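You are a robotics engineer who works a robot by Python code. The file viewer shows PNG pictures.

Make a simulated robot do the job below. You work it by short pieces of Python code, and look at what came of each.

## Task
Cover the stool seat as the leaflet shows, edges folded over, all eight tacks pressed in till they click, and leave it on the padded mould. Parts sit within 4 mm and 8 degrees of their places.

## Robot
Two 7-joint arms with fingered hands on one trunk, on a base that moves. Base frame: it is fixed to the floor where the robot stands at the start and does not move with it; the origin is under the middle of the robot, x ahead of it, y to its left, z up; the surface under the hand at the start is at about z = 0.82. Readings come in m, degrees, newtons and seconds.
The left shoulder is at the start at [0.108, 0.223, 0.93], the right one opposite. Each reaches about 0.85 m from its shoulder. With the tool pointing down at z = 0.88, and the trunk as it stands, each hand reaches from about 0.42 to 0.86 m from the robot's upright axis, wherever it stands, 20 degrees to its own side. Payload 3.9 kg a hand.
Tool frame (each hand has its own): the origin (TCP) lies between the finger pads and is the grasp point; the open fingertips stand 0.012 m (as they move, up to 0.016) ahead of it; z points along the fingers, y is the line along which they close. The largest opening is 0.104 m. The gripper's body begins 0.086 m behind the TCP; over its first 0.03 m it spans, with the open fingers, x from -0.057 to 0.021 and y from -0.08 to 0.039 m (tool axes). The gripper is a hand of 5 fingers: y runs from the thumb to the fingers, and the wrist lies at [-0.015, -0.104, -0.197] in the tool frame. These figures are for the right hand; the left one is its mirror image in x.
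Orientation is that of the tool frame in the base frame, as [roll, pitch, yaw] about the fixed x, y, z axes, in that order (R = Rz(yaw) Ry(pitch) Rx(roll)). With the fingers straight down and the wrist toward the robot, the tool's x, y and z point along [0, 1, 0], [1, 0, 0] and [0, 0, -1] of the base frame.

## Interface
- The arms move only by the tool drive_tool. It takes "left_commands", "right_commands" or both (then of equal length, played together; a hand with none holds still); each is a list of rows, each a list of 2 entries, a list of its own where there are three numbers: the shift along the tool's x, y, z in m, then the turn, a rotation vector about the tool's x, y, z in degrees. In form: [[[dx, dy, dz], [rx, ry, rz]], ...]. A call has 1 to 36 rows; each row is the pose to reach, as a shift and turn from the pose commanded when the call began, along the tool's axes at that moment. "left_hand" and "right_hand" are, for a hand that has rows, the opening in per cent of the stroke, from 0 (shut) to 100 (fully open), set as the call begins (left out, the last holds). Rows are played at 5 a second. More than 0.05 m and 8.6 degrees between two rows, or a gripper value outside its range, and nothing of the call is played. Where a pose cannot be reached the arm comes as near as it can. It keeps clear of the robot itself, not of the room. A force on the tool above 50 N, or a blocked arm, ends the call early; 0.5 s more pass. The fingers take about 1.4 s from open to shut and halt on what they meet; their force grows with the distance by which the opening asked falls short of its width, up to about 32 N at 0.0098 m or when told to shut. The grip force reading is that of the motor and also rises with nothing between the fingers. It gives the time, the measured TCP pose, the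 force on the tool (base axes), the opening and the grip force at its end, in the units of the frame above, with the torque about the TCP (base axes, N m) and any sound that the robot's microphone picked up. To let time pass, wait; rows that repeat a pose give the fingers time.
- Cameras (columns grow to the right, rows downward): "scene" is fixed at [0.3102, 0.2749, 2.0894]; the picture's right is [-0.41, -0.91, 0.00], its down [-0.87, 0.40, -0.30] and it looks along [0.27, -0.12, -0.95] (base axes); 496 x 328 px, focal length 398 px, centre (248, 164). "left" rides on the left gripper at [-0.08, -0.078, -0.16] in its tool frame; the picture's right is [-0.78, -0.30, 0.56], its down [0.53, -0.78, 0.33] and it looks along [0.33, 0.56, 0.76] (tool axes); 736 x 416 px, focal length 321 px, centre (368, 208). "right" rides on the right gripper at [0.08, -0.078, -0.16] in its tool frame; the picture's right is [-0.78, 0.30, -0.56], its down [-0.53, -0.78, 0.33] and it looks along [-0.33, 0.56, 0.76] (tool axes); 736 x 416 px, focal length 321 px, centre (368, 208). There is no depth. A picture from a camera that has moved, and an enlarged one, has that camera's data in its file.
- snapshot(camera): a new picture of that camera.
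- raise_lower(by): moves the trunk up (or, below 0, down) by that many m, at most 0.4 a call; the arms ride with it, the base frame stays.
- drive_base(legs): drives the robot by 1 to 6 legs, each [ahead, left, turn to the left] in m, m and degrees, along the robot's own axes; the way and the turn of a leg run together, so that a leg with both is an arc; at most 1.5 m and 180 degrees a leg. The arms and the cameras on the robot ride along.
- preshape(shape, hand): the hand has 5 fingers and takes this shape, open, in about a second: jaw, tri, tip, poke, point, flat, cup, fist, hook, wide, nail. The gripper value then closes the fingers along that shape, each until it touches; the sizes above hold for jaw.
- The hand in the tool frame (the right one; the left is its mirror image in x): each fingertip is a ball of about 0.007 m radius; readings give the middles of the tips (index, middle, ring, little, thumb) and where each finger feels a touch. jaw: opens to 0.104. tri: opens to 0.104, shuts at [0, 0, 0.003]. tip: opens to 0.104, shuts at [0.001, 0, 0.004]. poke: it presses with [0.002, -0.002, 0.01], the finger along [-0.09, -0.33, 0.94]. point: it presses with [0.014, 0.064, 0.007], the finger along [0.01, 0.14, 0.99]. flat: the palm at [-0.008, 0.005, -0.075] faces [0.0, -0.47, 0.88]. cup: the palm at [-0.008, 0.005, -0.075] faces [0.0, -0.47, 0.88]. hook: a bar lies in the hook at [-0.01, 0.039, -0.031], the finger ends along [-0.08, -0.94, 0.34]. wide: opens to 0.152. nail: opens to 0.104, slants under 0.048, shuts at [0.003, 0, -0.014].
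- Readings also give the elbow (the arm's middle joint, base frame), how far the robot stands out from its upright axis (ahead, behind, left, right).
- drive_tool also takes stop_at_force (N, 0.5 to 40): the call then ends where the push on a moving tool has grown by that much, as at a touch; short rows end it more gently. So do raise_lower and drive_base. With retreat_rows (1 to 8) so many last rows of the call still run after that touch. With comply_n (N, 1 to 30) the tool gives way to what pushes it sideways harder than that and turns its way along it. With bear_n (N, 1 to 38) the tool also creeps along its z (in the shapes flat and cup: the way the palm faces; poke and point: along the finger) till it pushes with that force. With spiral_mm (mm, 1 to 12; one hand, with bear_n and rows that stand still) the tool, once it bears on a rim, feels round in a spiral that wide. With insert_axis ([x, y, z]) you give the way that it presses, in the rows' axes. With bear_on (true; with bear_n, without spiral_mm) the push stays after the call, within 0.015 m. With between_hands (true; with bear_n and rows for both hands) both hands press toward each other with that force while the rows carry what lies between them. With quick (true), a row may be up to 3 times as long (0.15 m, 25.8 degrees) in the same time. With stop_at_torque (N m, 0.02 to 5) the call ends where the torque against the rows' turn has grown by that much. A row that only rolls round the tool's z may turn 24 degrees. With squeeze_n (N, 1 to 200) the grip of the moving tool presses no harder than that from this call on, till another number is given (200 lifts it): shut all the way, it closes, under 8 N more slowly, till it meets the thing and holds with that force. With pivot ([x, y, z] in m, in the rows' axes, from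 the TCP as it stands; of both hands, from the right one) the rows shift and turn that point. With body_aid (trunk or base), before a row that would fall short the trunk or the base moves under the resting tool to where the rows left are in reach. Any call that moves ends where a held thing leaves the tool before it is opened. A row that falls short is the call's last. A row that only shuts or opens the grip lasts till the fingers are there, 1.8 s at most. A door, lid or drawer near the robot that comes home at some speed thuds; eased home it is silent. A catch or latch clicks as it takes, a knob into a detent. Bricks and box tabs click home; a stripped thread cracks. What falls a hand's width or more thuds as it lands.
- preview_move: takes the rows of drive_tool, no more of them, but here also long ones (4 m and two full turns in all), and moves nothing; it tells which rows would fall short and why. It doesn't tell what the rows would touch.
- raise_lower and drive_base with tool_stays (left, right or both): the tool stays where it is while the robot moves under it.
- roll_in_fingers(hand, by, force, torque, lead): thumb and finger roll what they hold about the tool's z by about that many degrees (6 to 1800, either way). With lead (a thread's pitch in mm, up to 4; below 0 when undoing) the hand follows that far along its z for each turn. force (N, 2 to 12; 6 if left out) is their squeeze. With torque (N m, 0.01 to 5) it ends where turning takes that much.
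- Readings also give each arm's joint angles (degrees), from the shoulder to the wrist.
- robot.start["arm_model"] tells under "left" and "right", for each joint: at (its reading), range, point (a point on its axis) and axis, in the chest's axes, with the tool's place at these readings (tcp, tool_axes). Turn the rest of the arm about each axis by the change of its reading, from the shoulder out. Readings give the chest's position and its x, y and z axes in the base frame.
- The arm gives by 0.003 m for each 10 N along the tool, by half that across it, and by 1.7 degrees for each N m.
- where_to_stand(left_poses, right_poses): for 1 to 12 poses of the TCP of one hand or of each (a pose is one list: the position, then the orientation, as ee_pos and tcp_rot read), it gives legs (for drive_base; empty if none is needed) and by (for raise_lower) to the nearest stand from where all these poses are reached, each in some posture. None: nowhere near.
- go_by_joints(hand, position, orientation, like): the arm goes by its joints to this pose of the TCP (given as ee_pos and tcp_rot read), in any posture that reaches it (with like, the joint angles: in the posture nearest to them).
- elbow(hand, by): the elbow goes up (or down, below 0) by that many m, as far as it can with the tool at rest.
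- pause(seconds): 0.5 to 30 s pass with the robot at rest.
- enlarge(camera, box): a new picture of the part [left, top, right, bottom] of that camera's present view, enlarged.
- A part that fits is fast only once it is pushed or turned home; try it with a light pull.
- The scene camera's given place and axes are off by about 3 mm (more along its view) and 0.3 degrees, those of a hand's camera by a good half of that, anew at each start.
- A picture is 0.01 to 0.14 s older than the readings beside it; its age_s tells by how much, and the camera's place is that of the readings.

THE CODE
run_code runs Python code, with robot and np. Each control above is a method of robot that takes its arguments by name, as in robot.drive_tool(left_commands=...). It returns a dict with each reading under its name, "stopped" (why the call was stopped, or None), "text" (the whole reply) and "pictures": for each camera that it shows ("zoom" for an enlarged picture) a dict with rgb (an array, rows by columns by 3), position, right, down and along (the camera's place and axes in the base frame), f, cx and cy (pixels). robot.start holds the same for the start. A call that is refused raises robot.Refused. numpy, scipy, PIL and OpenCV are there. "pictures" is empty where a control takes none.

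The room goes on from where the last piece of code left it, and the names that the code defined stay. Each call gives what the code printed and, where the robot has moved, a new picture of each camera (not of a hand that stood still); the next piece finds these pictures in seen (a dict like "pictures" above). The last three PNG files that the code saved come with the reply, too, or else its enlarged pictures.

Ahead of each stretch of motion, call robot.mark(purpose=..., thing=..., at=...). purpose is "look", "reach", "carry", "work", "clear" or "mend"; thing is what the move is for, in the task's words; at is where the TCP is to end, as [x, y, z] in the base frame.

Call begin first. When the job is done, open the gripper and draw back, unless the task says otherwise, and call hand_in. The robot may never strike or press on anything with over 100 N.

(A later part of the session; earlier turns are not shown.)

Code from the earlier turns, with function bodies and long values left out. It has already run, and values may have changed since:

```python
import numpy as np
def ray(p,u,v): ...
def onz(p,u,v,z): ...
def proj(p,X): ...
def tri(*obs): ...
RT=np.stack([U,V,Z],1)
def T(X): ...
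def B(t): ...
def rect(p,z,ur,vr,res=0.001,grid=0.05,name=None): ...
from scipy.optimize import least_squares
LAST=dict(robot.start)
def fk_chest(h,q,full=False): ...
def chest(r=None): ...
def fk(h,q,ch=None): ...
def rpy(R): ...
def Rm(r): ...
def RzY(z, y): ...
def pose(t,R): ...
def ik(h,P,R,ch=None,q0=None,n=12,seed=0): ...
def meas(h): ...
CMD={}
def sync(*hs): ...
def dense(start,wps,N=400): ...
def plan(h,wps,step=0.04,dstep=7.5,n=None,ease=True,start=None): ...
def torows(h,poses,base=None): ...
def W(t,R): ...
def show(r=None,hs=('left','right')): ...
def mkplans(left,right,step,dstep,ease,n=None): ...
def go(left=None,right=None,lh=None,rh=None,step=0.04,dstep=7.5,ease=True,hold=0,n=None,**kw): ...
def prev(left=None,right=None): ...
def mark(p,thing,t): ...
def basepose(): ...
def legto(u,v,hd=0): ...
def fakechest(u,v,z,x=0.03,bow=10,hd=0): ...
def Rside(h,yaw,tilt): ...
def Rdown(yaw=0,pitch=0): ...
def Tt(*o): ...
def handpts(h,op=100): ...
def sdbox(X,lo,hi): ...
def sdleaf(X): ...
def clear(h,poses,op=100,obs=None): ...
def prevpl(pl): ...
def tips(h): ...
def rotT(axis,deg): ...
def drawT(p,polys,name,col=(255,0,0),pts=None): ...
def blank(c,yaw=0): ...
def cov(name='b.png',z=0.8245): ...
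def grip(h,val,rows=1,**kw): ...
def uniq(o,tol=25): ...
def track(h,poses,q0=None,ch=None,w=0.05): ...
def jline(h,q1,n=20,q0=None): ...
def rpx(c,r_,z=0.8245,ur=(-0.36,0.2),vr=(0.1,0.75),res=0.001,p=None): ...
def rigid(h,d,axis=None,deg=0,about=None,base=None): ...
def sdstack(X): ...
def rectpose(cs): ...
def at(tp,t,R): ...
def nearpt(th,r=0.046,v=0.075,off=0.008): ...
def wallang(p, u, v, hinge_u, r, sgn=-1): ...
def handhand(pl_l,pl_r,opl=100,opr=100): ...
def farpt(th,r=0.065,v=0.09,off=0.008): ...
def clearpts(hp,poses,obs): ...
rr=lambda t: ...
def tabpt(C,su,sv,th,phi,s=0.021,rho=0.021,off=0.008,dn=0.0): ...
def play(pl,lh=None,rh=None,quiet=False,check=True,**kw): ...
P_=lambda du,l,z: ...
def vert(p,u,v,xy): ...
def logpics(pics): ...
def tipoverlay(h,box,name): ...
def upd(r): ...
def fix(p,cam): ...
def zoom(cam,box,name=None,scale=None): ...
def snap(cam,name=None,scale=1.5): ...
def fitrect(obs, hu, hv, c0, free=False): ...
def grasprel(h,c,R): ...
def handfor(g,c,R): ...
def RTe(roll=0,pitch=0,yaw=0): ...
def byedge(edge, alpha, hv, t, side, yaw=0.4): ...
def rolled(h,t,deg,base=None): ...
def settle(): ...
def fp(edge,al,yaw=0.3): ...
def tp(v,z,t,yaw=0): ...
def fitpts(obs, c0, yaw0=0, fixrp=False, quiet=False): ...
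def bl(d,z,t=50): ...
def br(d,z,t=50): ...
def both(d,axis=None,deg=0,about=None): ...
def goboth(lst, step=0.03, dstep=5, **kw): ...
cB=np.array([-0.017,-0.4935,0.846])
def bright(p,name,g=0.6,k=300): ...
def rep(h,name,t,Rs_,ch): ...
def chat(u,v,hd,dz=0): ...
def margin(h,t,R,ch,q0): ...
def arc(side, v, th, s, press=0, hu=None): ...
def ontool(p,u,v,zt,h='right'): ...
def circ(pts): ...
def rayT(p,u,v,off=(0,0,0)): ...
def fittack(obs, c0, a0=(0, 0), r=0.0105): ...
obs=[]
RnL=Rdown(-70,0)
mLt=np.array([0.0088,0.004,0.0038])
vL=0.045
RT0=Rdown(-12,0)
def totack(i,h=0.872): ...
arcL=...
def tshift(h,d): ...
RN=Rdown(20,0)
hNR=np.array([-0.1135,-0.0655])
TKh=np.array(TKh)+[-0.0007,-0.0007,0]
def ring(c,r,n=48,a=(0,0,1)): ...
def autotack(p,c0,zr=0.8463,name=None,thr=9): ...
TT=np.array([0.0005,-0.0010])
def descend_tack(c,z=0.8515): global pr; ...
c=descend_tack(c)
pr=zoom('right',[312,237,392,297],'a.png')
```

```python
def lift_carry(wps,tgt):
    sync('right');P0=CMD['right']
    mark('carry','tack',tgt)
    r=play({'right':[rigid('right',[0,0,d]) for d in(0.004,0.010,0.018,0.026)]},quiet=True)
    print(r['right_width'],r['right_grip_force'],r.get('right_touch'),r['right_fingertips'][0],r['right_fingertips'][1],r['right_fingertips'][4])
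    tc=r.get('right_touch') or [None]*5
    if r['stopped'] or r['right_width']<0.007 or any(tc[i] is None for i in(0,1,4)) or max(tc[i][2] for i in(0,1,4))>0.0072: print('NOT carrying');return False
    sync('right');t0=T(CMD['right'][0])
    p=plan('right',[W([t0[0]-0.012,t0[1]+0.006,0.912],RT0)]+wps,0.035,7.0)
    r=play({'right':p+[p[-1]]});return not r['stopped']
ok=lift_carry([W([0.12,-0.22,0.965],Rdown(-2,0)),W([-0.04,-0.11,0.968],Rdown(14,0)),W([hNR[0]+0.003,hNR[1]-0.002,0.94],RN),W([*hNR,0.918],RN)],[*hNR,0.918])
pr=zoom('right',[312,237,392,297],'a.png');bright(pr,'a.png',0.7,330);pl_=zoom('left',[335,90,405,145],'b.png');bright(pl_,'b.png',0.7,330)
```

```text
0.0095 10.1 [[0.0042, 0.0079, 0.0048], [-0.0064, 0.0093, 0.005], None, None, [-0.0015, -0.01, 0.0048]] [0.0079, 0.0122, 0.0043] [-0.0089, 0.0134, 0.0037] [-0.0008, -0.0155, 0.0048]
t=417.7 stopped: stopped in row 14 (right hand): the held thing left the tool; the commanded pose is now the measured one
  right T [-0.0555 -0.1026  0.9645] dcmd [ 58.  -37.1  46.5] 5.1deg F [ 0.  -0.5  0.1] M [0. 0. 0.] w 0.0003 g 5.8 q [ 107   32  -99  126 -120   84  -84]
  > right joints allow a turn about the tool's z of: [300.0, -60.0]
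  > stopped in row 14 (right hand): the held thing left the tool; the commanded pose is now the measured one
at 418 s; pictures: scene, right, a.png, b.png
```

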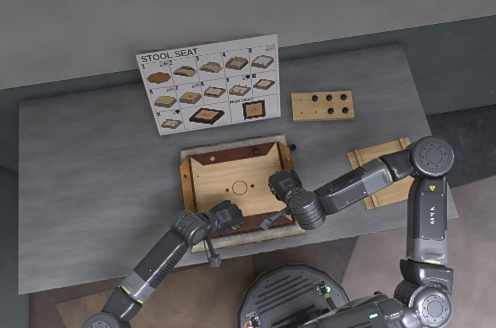

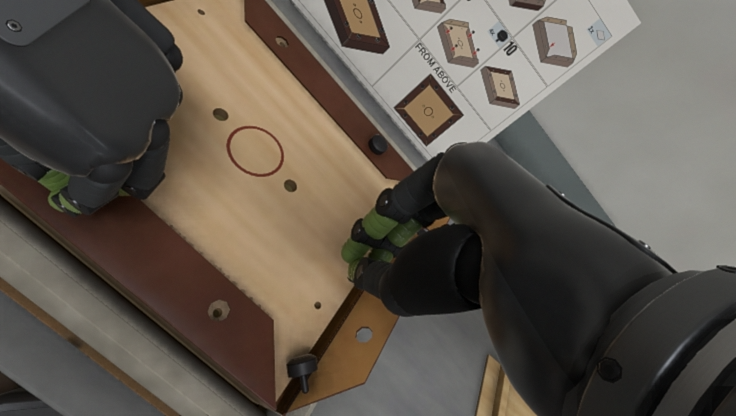

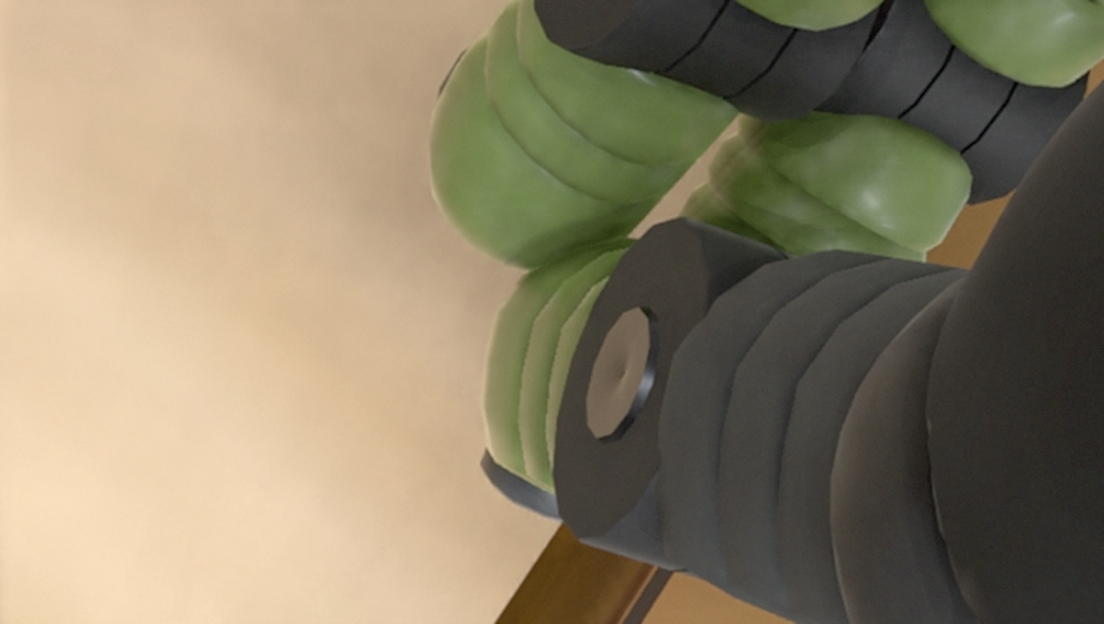

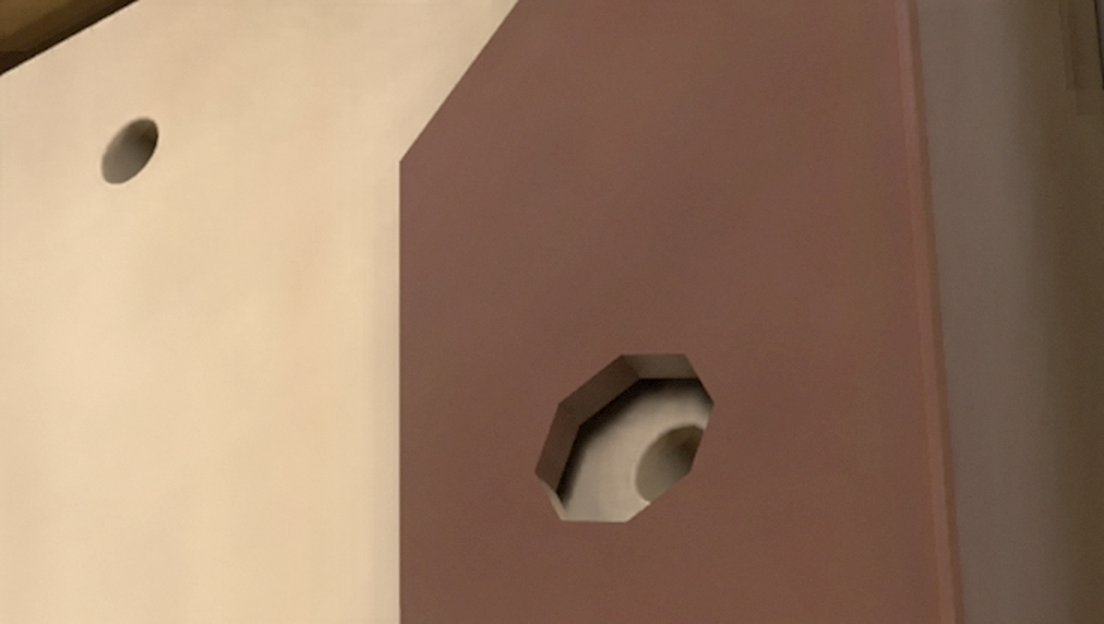

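```python
pr=zoom('right',[262,335,342,410],'a.png');bright(pr,'a.png',0.7,330)
pl_=zoom('left',[330,30,430,100],'b.png');bright(pl_,'b.png',0.7,330)
ps=zoom('scene',[265,180,320,240],'c.png');bright(ps,'c.png',0.7,330)
print(LAST['text'])
```

```text
clock: 417.7
left_ee_pos: [0.4962, 0.2459, 0.8955]
left_tcp_rot: [-179.9, -0.1, 4.9]
left_force: [-0.9, 0.6, 2.8]
left_torque: [0.01, 0.0, 0.02]
left_width: 0.0001
left_grip_force: 9.8
left_shape: tri
left_fingertips: [[-0.0088, 0.003, 0.0043], [0.0092, 0.002, 0.0024], [0.0256, -0.0041, -0.065], [0.0363, -0.0058, -0.0699], [0.0003, -0.0029, 0.0024]]
left_joint angles: [87.2, 49.3, -90.3, 112.5, 99.4, -52.9, -27.0]
left_elbow: [0.3429, 0.6077, 1.114]
right_ee_pos: [0.5146, 0.0878, 0.9645]
right_tcp_rot: [-179.8, 0.4, 89.9]
right_force: [-0.1, -0.5, 0.1]
right_torque: [0.0, 0.0, 0.0]
right_width: 0.0003
right_grip_force: 5.8
right_shape: tri
right_fingertips: [[0.0091, 0.0061, 0.0038], [-0.0074, 0.0048, 0.0037], [-0.0246, -0.0068, -0.0566], [-0.0362, -0.0094, -0.062], [0.0002, -0.0057, 0.0033]]
right_joint angles: [106.9, 31.9, -99.4, 125.5, -119.5, 84.5, -83.6]
right_elbow: [0.3939, -0.2314, 1.2065]
right joints allow a turn about the tool's z of: [300.0, -60.0]
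trunk travel left (down, up): [-0.259, 0.132]
robot x, y, heading: [0.0843, 0.148, 0.0]
stands out: [0.478, 0.385, 0.529, 0.439]
chest position: [0.0816, 0.1557, 1.1448]
chest axes: [[0.9974, -0.006, -0.0713], [0.0056, 1.0, -0.0056], [0.0713, 0.0052, 0.9974]]
stopped in row 14 (right hand): the held thing left the tool; the commanded pose is now the measured one
at 418 s; pictures: a.png, b.png, c.png
```

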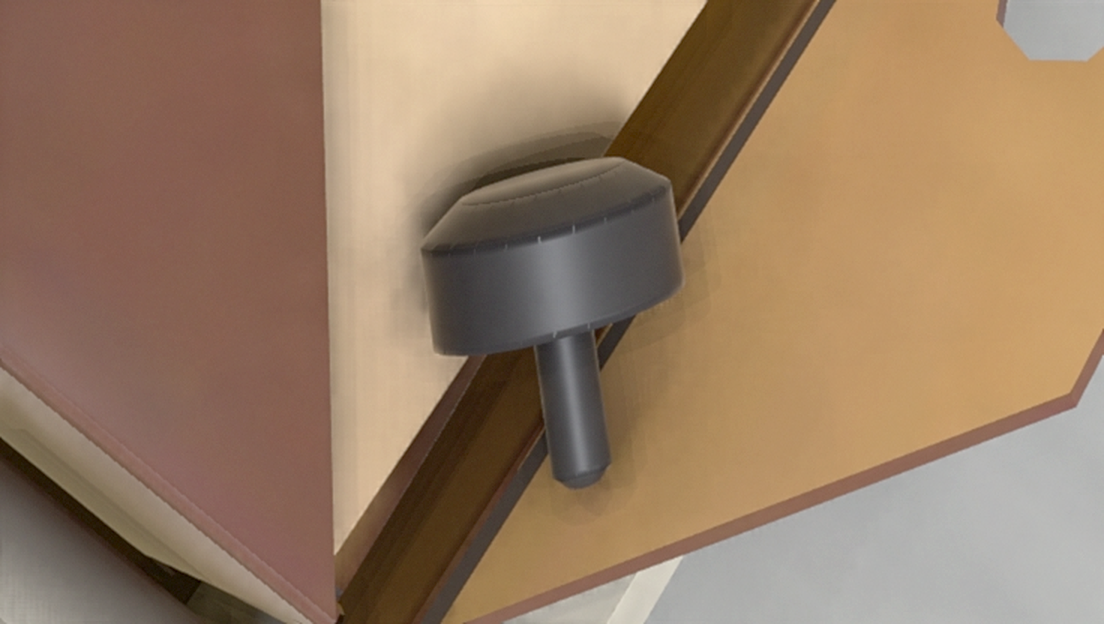

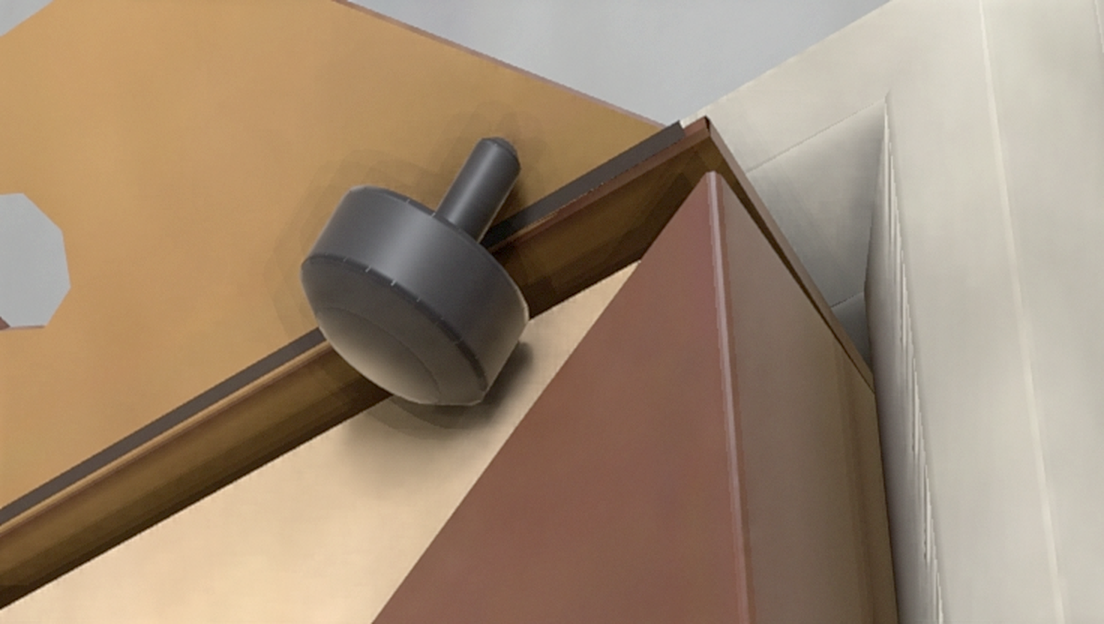

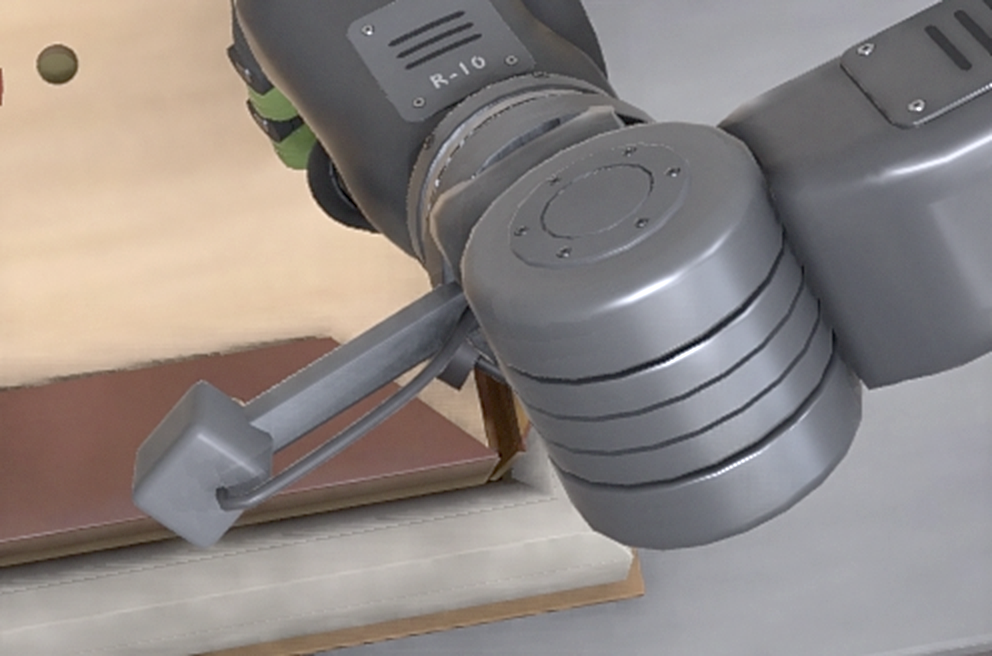

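```python
def fitpose(obs,c0,a0,free_off=False):
    # obs: (cam,o,d,h,rad); axis a points from pin to head top; c is the upper rim centre
    a0=np.array(a0,float);a0/=np.linalg.norm(a0);e1=np.cross(a0,[0.3,0.5,0.8]);e1/=np.linalg.norm(e1);e2=np.cross(a0,e1)
    def axis(x): a=a0+x[3]*e1+x[4]*e2;return a/np.linalg.norm(a)
    t=np.linspace(0,2*np.pi,360,endpoint=False)
    def f(x):
        a=axis(x);f1=np.cross(a,e2);f1/=np.linalg.norm(f1);f2=np.cross(a,f1);e=[]
        for cam,o,d,h,rad in obs:
            c=x[:3]/1000-h*a
            if cam!=obs[0][0]: o=o+x[5:8]/1000
            if rad>0:
                X=c+rad*(np.outer(np.cos(t),f1)+np.outer(np.sin(t),f2))-o;D=np.linalg.norm(np.cross(X,d),axis=1);i=D.argmin()
                q=X[i]-(X[i]@d)*d;tg=X[(i+1)%360]-X[i-1];n=np.cross(tg,d);n/=np.linalg.norm(n);e.append(q@n*1000)
            else:
                q=np.cross(c-o,d)*1000;e+=list(q*1.5)
        return np.r_[e,x[5:8]*(0.08 if free_off else 5)]
    s=least_squares(f,np.r_[np.array(c0)*1000,0,0,0,0,0],diff_step=None,x_scale=[1,1,1,.1,.1,1,1,1]);a=axis(s.x)
    print('rim centre',(s.x[:3]/1000).round(4),'axis',a.round(3),'tilt',np.degrees(np.arccos(a[2])).round(1),'az',np.degrees(np.arctan2(a[1],a[0])).round(0),'off',s.x[5:].round(1),'rms',np.sqrt((s.fun**2).mean()).round(2));return s.x[:3]/1000,a
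def O(cam,p,pts,h,rad): return [(cam,*rayT(p,u,v),h,rad) for u,v in pts]
obs=O('r',pr,[(420,250),(672,182),(540,240),(490,250),(610,219),(640,205)],0,0.0105)+O('r',pr,[(436,352),(490,353),(555,337),(592,328),(640,312),(682,285)],0.0075,0.0105)+O('r',pr,[(582,482)],0.0205,0)
obs+=O('l',pl_,[(301,265),(335,257),(367,268),(395,281),(420,296),(465,340),(484,375)],0,0.0105)+O('l',pl_,[(352,187),(385,190),(412,200),(438,213),(480,243),(515,283),(529,312)],0.0075,0.0105)+O('l',pl_,[(502,146)],0.0205,0)
cB,aB=fitpose(obs,[-0.095,-0.133,0.888],[0.7,0.7,0],True)
print('tip',cB-0.0205*aB)
prB,plB=pr,pl_
```

```text
Traceback (most recent call last):
  File "code253", line 20, in <module>
    obs=O('r',pr,[(420,250),(672,182),(540,240),(490,250),(610,219),(640,205)],0,0.0105)+O('r',pr,[(436,352),(490,353),(555,337),(592,328),(640,312),(682,285)],0.0075,0.0105)+O('r',pr,[(582,482)],0.0205,0)
        ~^^^^^^^^^^^^^^^^^^^^^^^^^^^^^^^^^^^^^^^^^^^^^^^^^^^^^^^^^^^^^^^^^^^^^^^^^^^^^^^
  File "code253", line 19, in O
    def O(cam,p,pts,h,rad): return [(cam,*rayT(p,u,v),h,rad) for u,v in pts]
                                          ~~~~^^^^^^^
  File "code207", line 2, in rayT
    o,d=ray(p,u,v);d=d@RT;return T(o)+np.array(off),d/np.linalg.norm(d)
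                                 ~^^^
  File "code11", line 11, in T
    def T(X): return (np.asarray(X)-O)@RT
                      ~~~~~~~~~~~~~^~
TypeError: unsupported operand type(s) for -: 'float' and 'function'
at 418 s; pictures: none, as the robot has not moved
```

```python
OB=O
O=arcL[-1][0]+RnL@mLt-RT@np.array(arc(-1,vL,90,0.031,0.0,-0.135))
print(O,T(LAST['right_ee_pos']))
obs=OB('r',pr,[(420,250),(672,182),(540,240),(490,250),(610,219),(640,205)],0,0.0105)+OB('r',pr,[(436,352),(490,353),(555,337),(592,328),(640,312),(682,285)],0.0075,0.0105)+OB('r',pr,[(582,482)],0.0205,0)
obs+=OB('l',pl_,[(301,265),(335,257),(367,268),(395,281),(420,296),(465,340),(484,375)],0,0.0105)+OB('l',pl_,[(352,187),(385,190),(412,200),(438,213),(480,243),(515,283),(529,312)],0.0075,0.0105)+OB('l',pl_,[(502,146)],0.0205,0)
cB,aB=fitpose(obs,[-0.095,-0.133,0.888],[0.7,0.7,0],True)
print('tip',cB-0.0205*aB)
prB,plB=pr,pl_
```

```text
[0.5948 0.1725 0.    ] [-0.0555 -0.1026  0.9645]
rim centre [-0.1032 -0.1313  0.8894] axis [0.633 0.774 0.   ] tilt 90.0 az 51.0 off [-0.7  0.6  0.7] rms 0.11
tip [-0.1161 -0.1472  0.8894]
at 418 s; pictures: none, as the robot has not moved
```

```python
sync('right')
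mark('reach','tack',T(totack(6)[0]))
r=upd(robot.preshape(shape='nail',hand='right'));print(r['right_fingertips'],r['right_width']);sync('right')
wr=[W([0.08,-0.21,0.965],Rdown(2,0)),W([0.205,-0.33,0.92],Rdown(-10,0)),totack(6,0.872)]
p=plan('right',wr,0.04,7.5);clear('right',p,100)
r=play({'right':p},rh=30)
print(r['right_fingertips'],r['right_width'])
pr=zoom('right',[290,200,420,320],'a.png');bright(pr,'a.png',0.7,330)
```

```text
[[0.0023, 0.0572, 0.0034], [-0.0087, -0.0038, -0.0465], [-0.0246, -0.0068, -0.0566], [-0.0358, -0.0082, -0.0631], [-0.0005, -0.0543, 0.0027]] 0.0917
right 12 {'table': (0.037, 11, [0.006, 0.059, 0.004]), 'mould': (0.0823, 0, [0.006, 0.059, 0.004]), 'leaflet': (0.1235, 6, [0.006, 0.059, 0.004]), 'stack': (0.0387, 9, [0.0, -0.059, 0.003]), 'box': (0.0303, 0, [0.006, 0.059, 0.004])}
t=422.1 stopped: None
  right T [ 0.2232 -0.3473  0.8728] dcmd [ 0.3 -1.   0.8] 0.4deg F [-0.7 -0.4 -0.7] M [-0.04 -0.02  0.  ] w 0.0317 g 0.0 q [  94   49 -104   77 -121   57 -112]
  > right joints allow a turn about the tool's z of: [80.0, -30.0]
[[0.0026, 0.0233, -0.0144], [-0.0094, -0.0041, -0.0472], [-0.0249, -0.0071, -0.0554], [-0.0358, -0.0077, -0.0615], [0.0022, -0.0236, -0.014]] 0.0317
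at 422 s; pictures: scene, right, a.png
```

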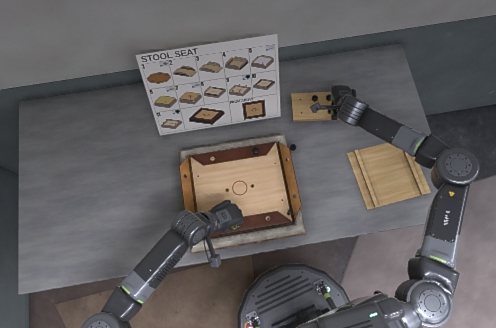

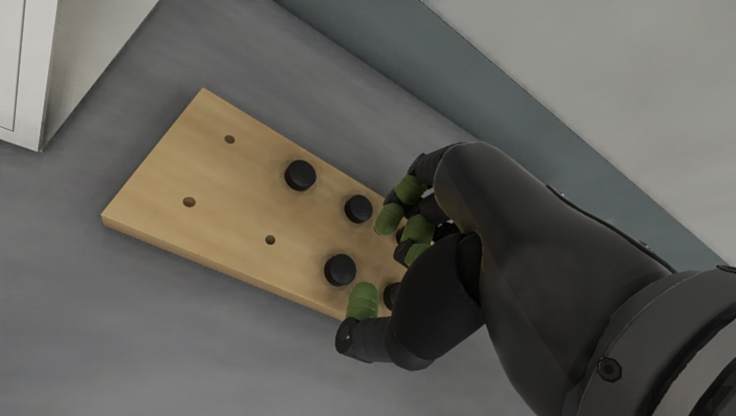

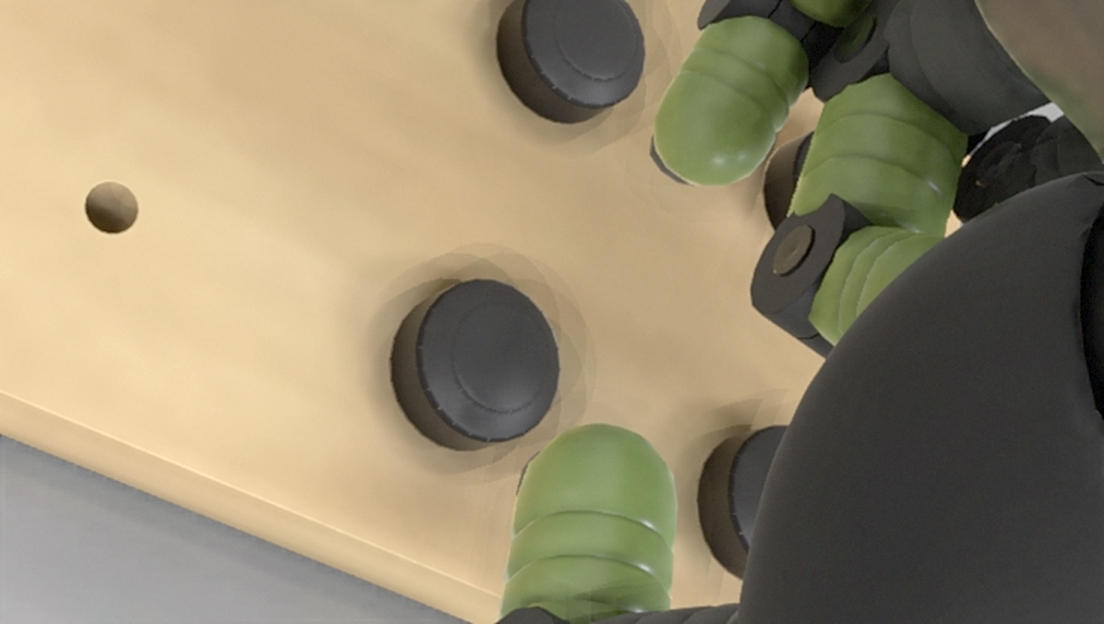

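```python
TT=np.array([0.0027,-0.0007])
def descend_tack(c,z=0.8365):
    global pr
    sync('right');t0=T(CMD['right'][0]);o=(RT0@np.r_[TT,0])@RT;t1=np.array([c[0]-o[0],c[1]-o[1],z])
    mark('reach','tack',[t1[0],t1[1],0.833])
    pl={'right':[W([*(t0[:2]+(t1-t0)[:2]*a),t0[2]+(t1-t0)[2]*b],RT0) for a,b in[(0.6,0.2),(1,0.5),(1,0.78),(1,0.94),(1,1)]]}
    r=play(pl,stop_at_force=6)
    pr=zoom('right',[325,230,415,300],None);c,n,e=autotack(pr,c,name='b.png')
    sync('right');P,R=meas('right');tt=R.T@(B([*c,0.8463])-P);print('in tool',tt)
    if e>0.3 or np.abs(tt[:2]-TT).max()>0.004: raise RuntimeError('check')
    return c,np.r_[tt[:2]-TT,0]
pr=zoom('right',[305,240,385,300],None);c,n,e=autotack(pr,TKh[6])
c,d=descend_tack(c)
```

```text
tack [ 0.2228 -0.3466] n 90 med mm 0.1
t=424.0 stopped: None
  right T [ 0.2223 -0.3478  0.8371] dcmd [-0.6  1.6  0.6] 0.4deg F [-0.5 -0.3  0.2] M [-0.02 -0.01  0.01] w 0.0317 g 0.1 q [  91   48 -105   75 -124   54 -109]
  > right joints allow a turn about the tool's z of: [70.0, -30.0]
tack [ 0.224  -0.3462] n 90 med mm 0.36
in tool [ 0.002   0.0013 -0.0092]
Traceback (most recent call last):
  File "code256", line 13, in <module>
    c,d=descend_tack(c)
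        ~~~~~~~~~~~~^^^
  File "code256", line 10, in descend_tack
    if e>0.3 or np.abs(tt[:2]-TT).max()>0.004: raise RuntimeError('check')
                                               ^^^^^^^^^^^^^^^^^^^^^^^^^^^
RuntimeError: check
at 424 s; pictures: scene, right, b.png
```

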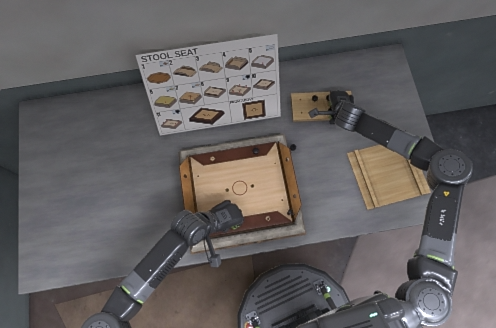

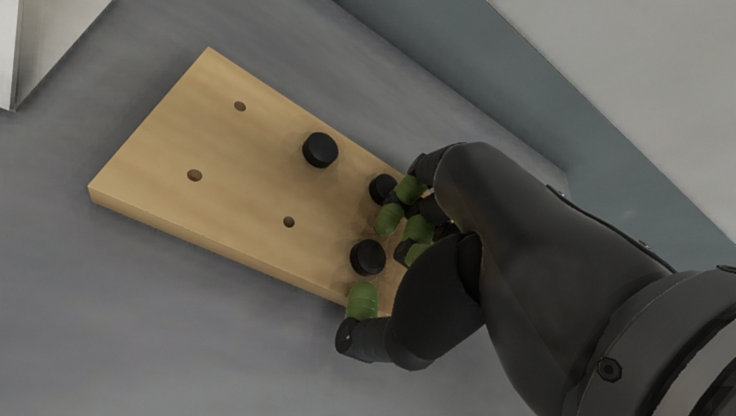

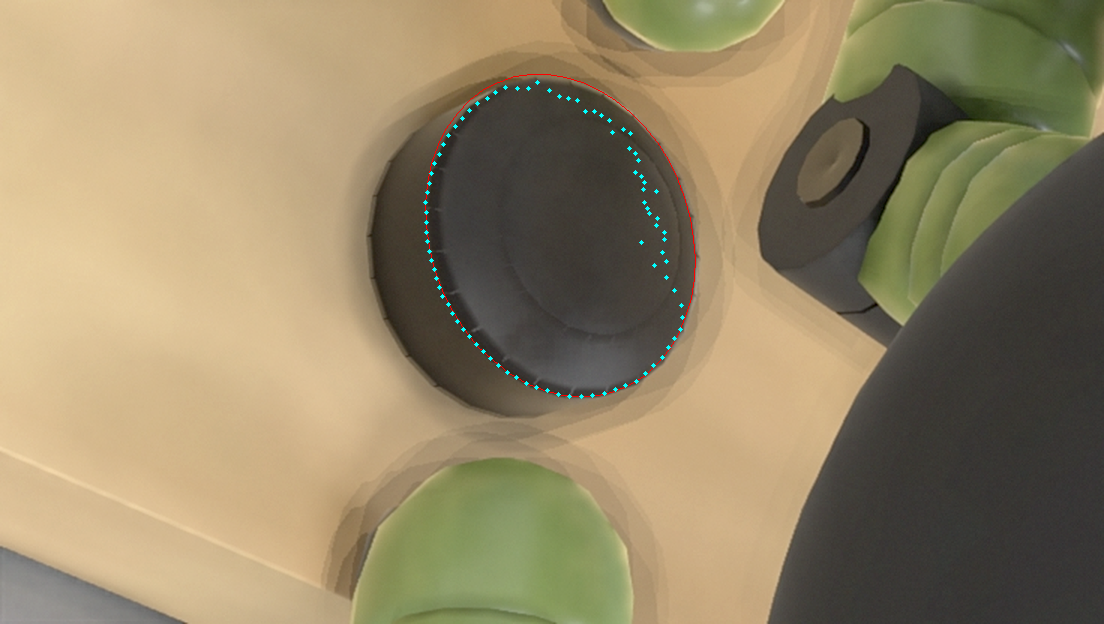

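```python
sync('right')
d=np.array([-0.0007,0.002,0])
r=play({'right':[tshift('right',d+[0,0,0.0015]),tshift('right',d+[0,0,0.003])]},rh=26)
r=play({'right':[CMD['right']]*3},bear_n=3)
pr=zoom('right',[325,230,415,300],None);c,n,e=autotack(pr,c,name='a.png',thr=14);P,R=meas('right');print('in tool',R.T@(B([*c,0.8463])-P),LAST['right_fingertips'],tips('right')[[0,4]])
```

```text
t=424.9 stopped: None
  right T [ 0.2235 -0.3496  0.8335] dcmd [-0.6 -0.6 -0.6] 0.0deg F [ 0.1 -0.1  0.6] M [-0.02 -0.04  0.  ] w 0.0262 g 0.1 q [  90   48 -105   74 -124   54 -109]
  > right joints allow a turn about the tool's z of: [70.0, -30.0]
t=425.8 stopped: None
  right T [ 0.2229 -0.3495  0.8328] dcmd [-1.3 -0.6 -1.3] 0.3deg F [-1.  -1.1  3.3] M [-0.03 -0.14  0.01] w 0.0277 g 0.0 q [  90   48 -105   74 -125   54 -109]
  > left_mean force: [-0.1, -0.35, 2.13]
  > right_mean force: [-0.38, -0.09, 1.59]
  > right_touch: [[0.0023, 0.0409, -0.0135], -, -, -, -]
  > right joints allow a turn about the tool's z of: [70.0, -30.0]
tack [ 0.2225 -0.3457] n 90 med mm 0.2
in tool [ 0.0036 -0.0011 -0.0135] [[0.0016, 0.0208, -0.0136], [-0.0077, -0.0046, -0.0473], [-0.0249, -0.0071, -0.0554], [-0.0376, -0.0079, -0.0608], [0.002, -0.022, -0.0146]] [[ 0.2434 -0.3524  0.8466]
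 [ 0.2017 -0.3429  0.8472]]
at 426 s; pictures: scene, right, a.png
```

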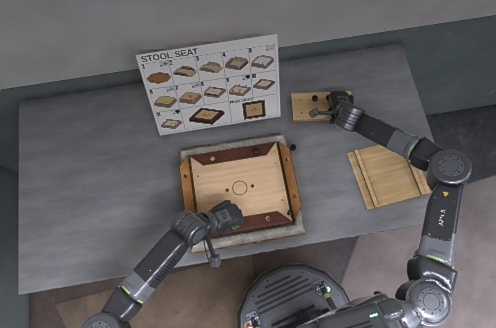

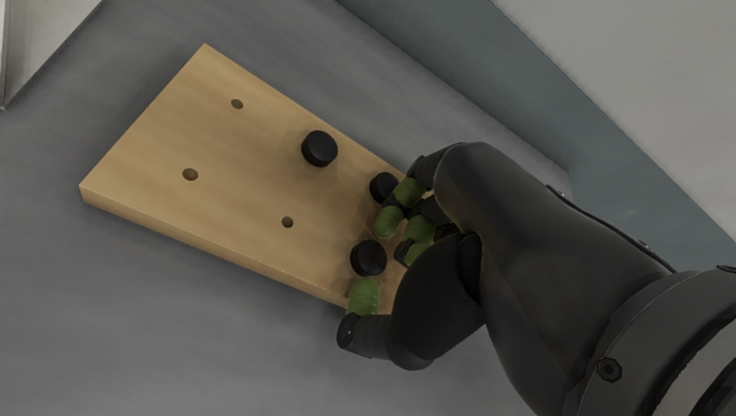

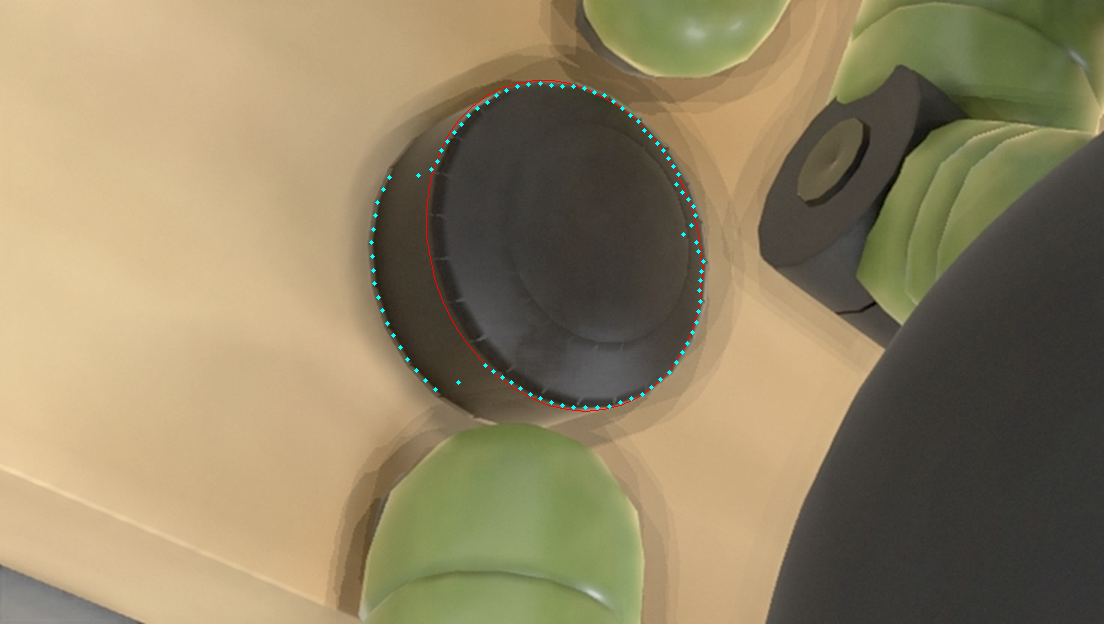

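```python
sync('right')
r=play({'right':[tshift('right',[0.001,-0.0005,0])]*4},rh=21,bear_n=3)
print(LAST['right_fingertips'][0],LAST['right_fingertips'][4],tips('right')[[0,4]])
pr=zoom('right',[325,230,415,300],'b.png');bright(pr,'b.png',0.7,330)
r=play({'right':[CMD['right']]*4},rh=0,bear_n=3,squeeze_n=6)
print(LAST['right_fingertips'][0],LAST['right_fingertips'][4],tips('right')[[0,4]])
pr=zoom('right',[325,230,415,300],'a.png');bright(pr,'a.png',0.7,330)
```

```text
t=427.2 stopped: None
  right T [ 0.2246 -0.3486  0.8293] dcmd [ 2.  -0.1 -3.5] 0.3deg F [ 0.8 -0.9  1.9] M [ 0.01 -0.01 -0.01] w 0.0196 g 1.3 q [  90   47 -105   74 -125   54 -109]
  > left_mean force: [-0.1, 0.25, 2.23]
  > right_mean force: [-0.14, -0.16, 0.97]
  > right_touch: [[0.005, 0.0128, -0.0106], -, -, -, [0.0021, -0.0103, -0.0155]]
  > right joints allow a turn about the tool's z of: [70.0, -30.0]
[0.003, 0.0162, -0.0145] [0.0023, -0.0177, -0.0168] [[ 0.241  -0.3491  0.8439]
 [ 0.2077 -0.3426  0.846 ]]
t=428.1 stopped: None
  right T [ 0.2243 -0.3485  0.829 ] dcmd [-0.3  0.  -0.3] 0.2deg F [ 0.3 -1.1  2.6] M [ 0.04 -0.01  0.02] w 0.0181 g 5.9 q [  90   47 -105   74 -125   54 -108]
  > left_mean force: [-0.02, 0.13, 2.25]
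  > right_mean force: [-0.56, -0.78, 2.51]
  > right_touch: [[0.0031, 0.0121, -0.0128], -, -, -, [0.0019, -0.0108, -0.0135]]
  > right joints allow a turn about the tool's z of: [70.0, -30.0]
[0.0027, 0.0163, -0.0147] [0.0014, -0.0157, -0.0155] [[ 0.2407 -0.3494  0.8439]
 [ 0.2091 -0.3439  0.8444]]
at 428 s; pictures: scene, right, b.png, a.png
```

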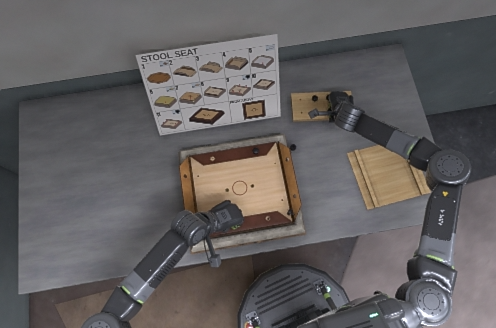

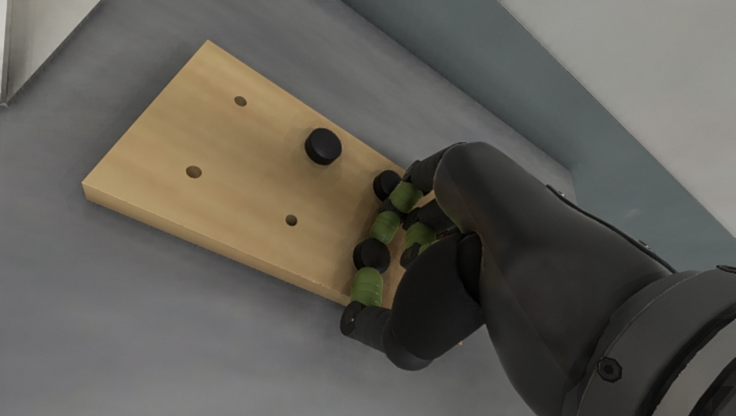

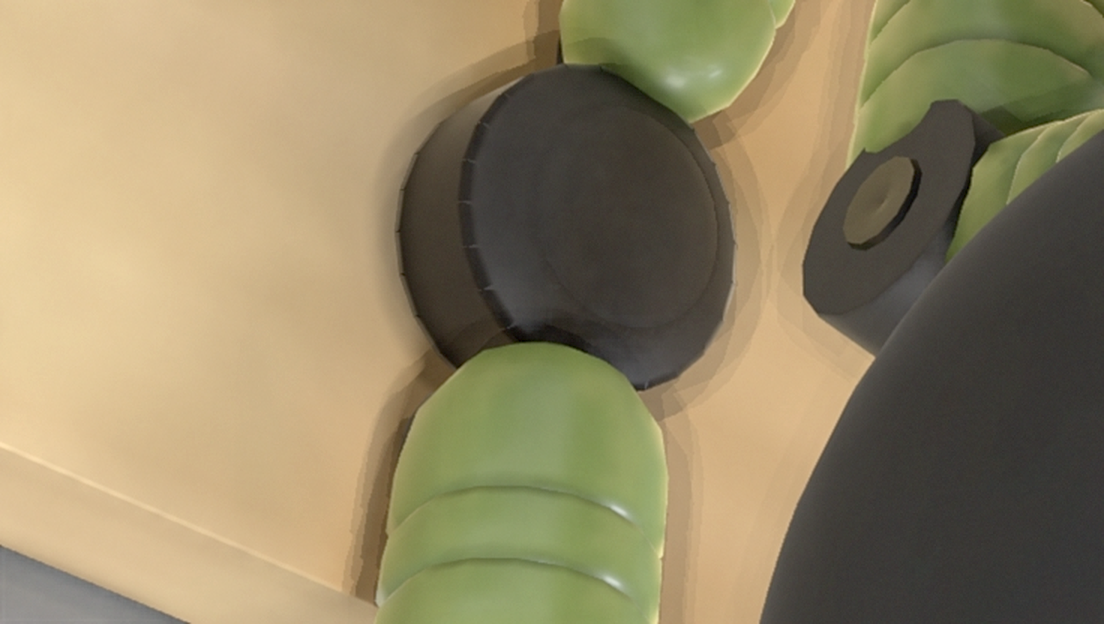

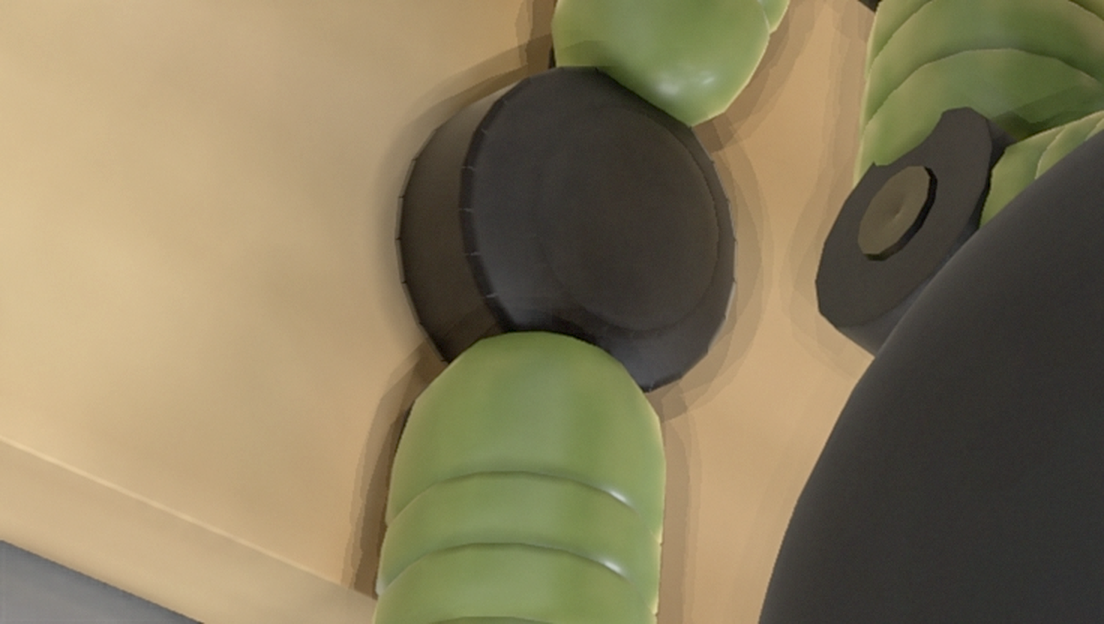

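```python
sync('right')
mark('carry','tack',[hNR[0]-0.001,hNR[1]-0.002,0.897])
r=play({'right':[rigid('right',[0,0,d]) for d in(0.004,0.010,0.018,0.027)]})
print(LAST['right_fingertips'][0],LAST['right_fingertips'][4])
pr=zoom('right',[325,230,415,300],'a.png');bright(pr,'a.png',0.7,330)
```

```text
t=429.4 stopped: None
  right T [ 0.224  -0.3494  0.8552] dcmd [-0.3 -0.9 -0.8] 0.4deg F [-0.7  1.1  1.1] M [ 0.02 -0.    0.01] w 0.0169 g 6.2 q [  92   48 -104   76 -123   56 -110]
  > right_touch: [[0.0031, 0.0107, -0.014], -, -, -, [0.0019, -0.01, -0.0156]]
  > right joints allow a turn about the tool's z of: [70.0, -30.0]
[0.0027, 0.0165, -0.0136] [0.0032, -0.0159, -0.0151]
at 429 s; pictures: scene, right, a.png
```

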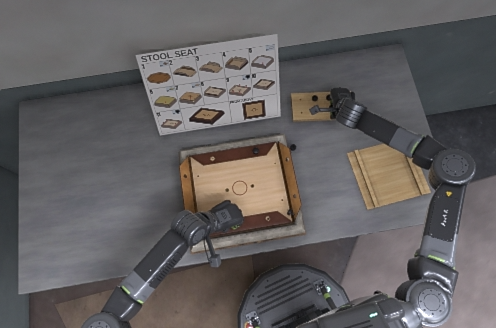

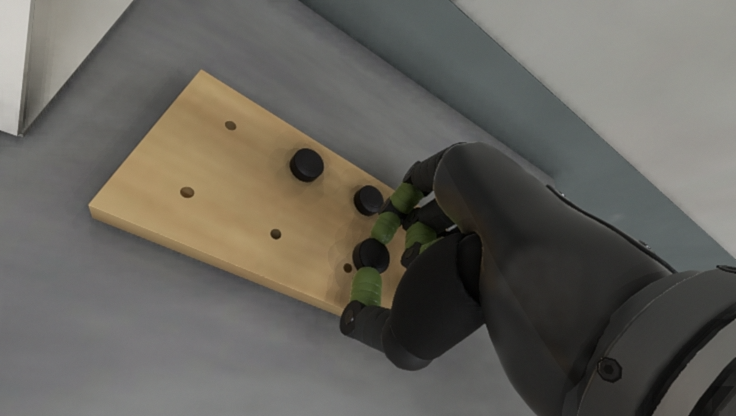

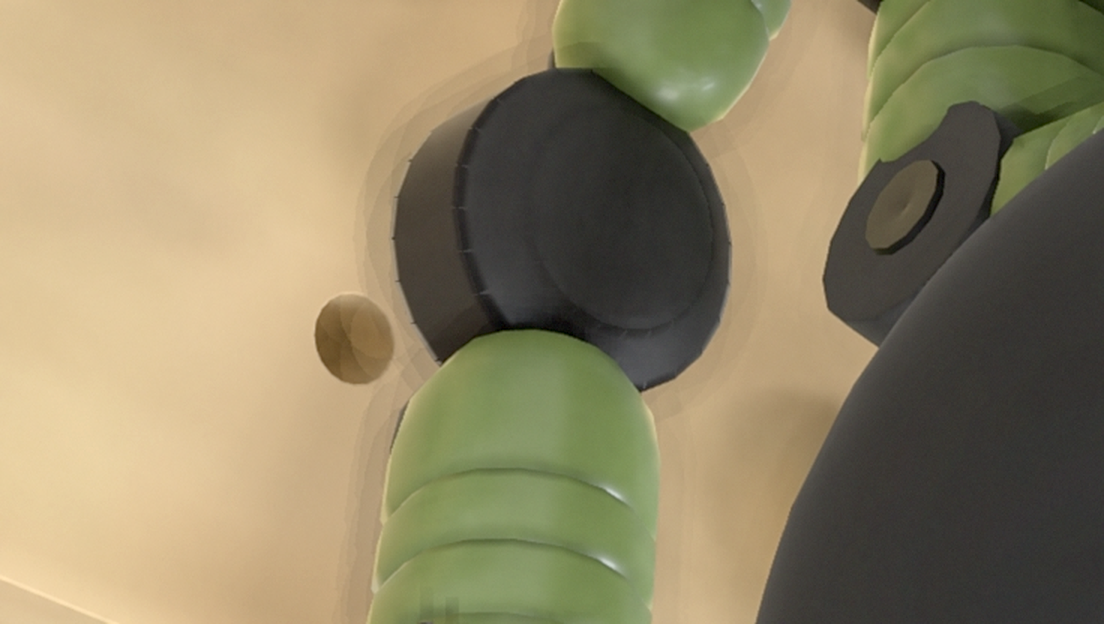

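```python
FT=np.array([0.003,-0.0002,0.0035])
sync('right');t0=T(CMD['right'][0])
wr=[W([t0[0]-0.015,t0[1]+0.012,0.895],RT0),W([0.11,-0.235,0.95],Rdown(-2,0)),W([-0.04,-0.115,0.952],Rdown(14,0)),at(FT,[hNR[0]+0.003,hNR[1]-0.002,0.915],RN),at(FT,[*hNR,0.889],RN)]
p=plan('right',wr,0.04,7.5);handhand([CMD['left']],p,0,30)
mark('carry','tack',T(wr[-1][0]))
r=play({'right':p+[p[-1]]})
print(LAST['right_fingertips'][0],LAST['right_fingertips'][4])
pr=zoom('right',[325,230,415,300],'a.png');bright(pr,'a.png',0.7,330);pl_=zoom('left',[345,100,405,140],'b.png');bright(pl_,'b.png',0.7,330)
```

```text
hand-hand (0.0436, 14, [-0.01, 0.03, -0.069], [0.01, 0.028, -0.08])
t=433.2 stopped: None
  right T [-0.1119 -0.0661  0.8923] dcmd [ 0.4  2.1 -0.2] 0.4deg F [0.  0.2 0.4] M [0.04 0.05 0.01] w 0.0169 g 6.4 q [  96   23 -104  128 -132   87  -74]
  > right_touch: [[0.003, 0.0099, -0.0129], -, -, -, [0.0015, -0.0097, -0.0155]]
  > right joints allow a turn about the tool's z of: [280.0, -70.0]
[0.0029, 0.0155, -0.014] [0.0015, -0.0156, -0.0153]
at 433 s; pictures: scene, right, a.png, b.png
```

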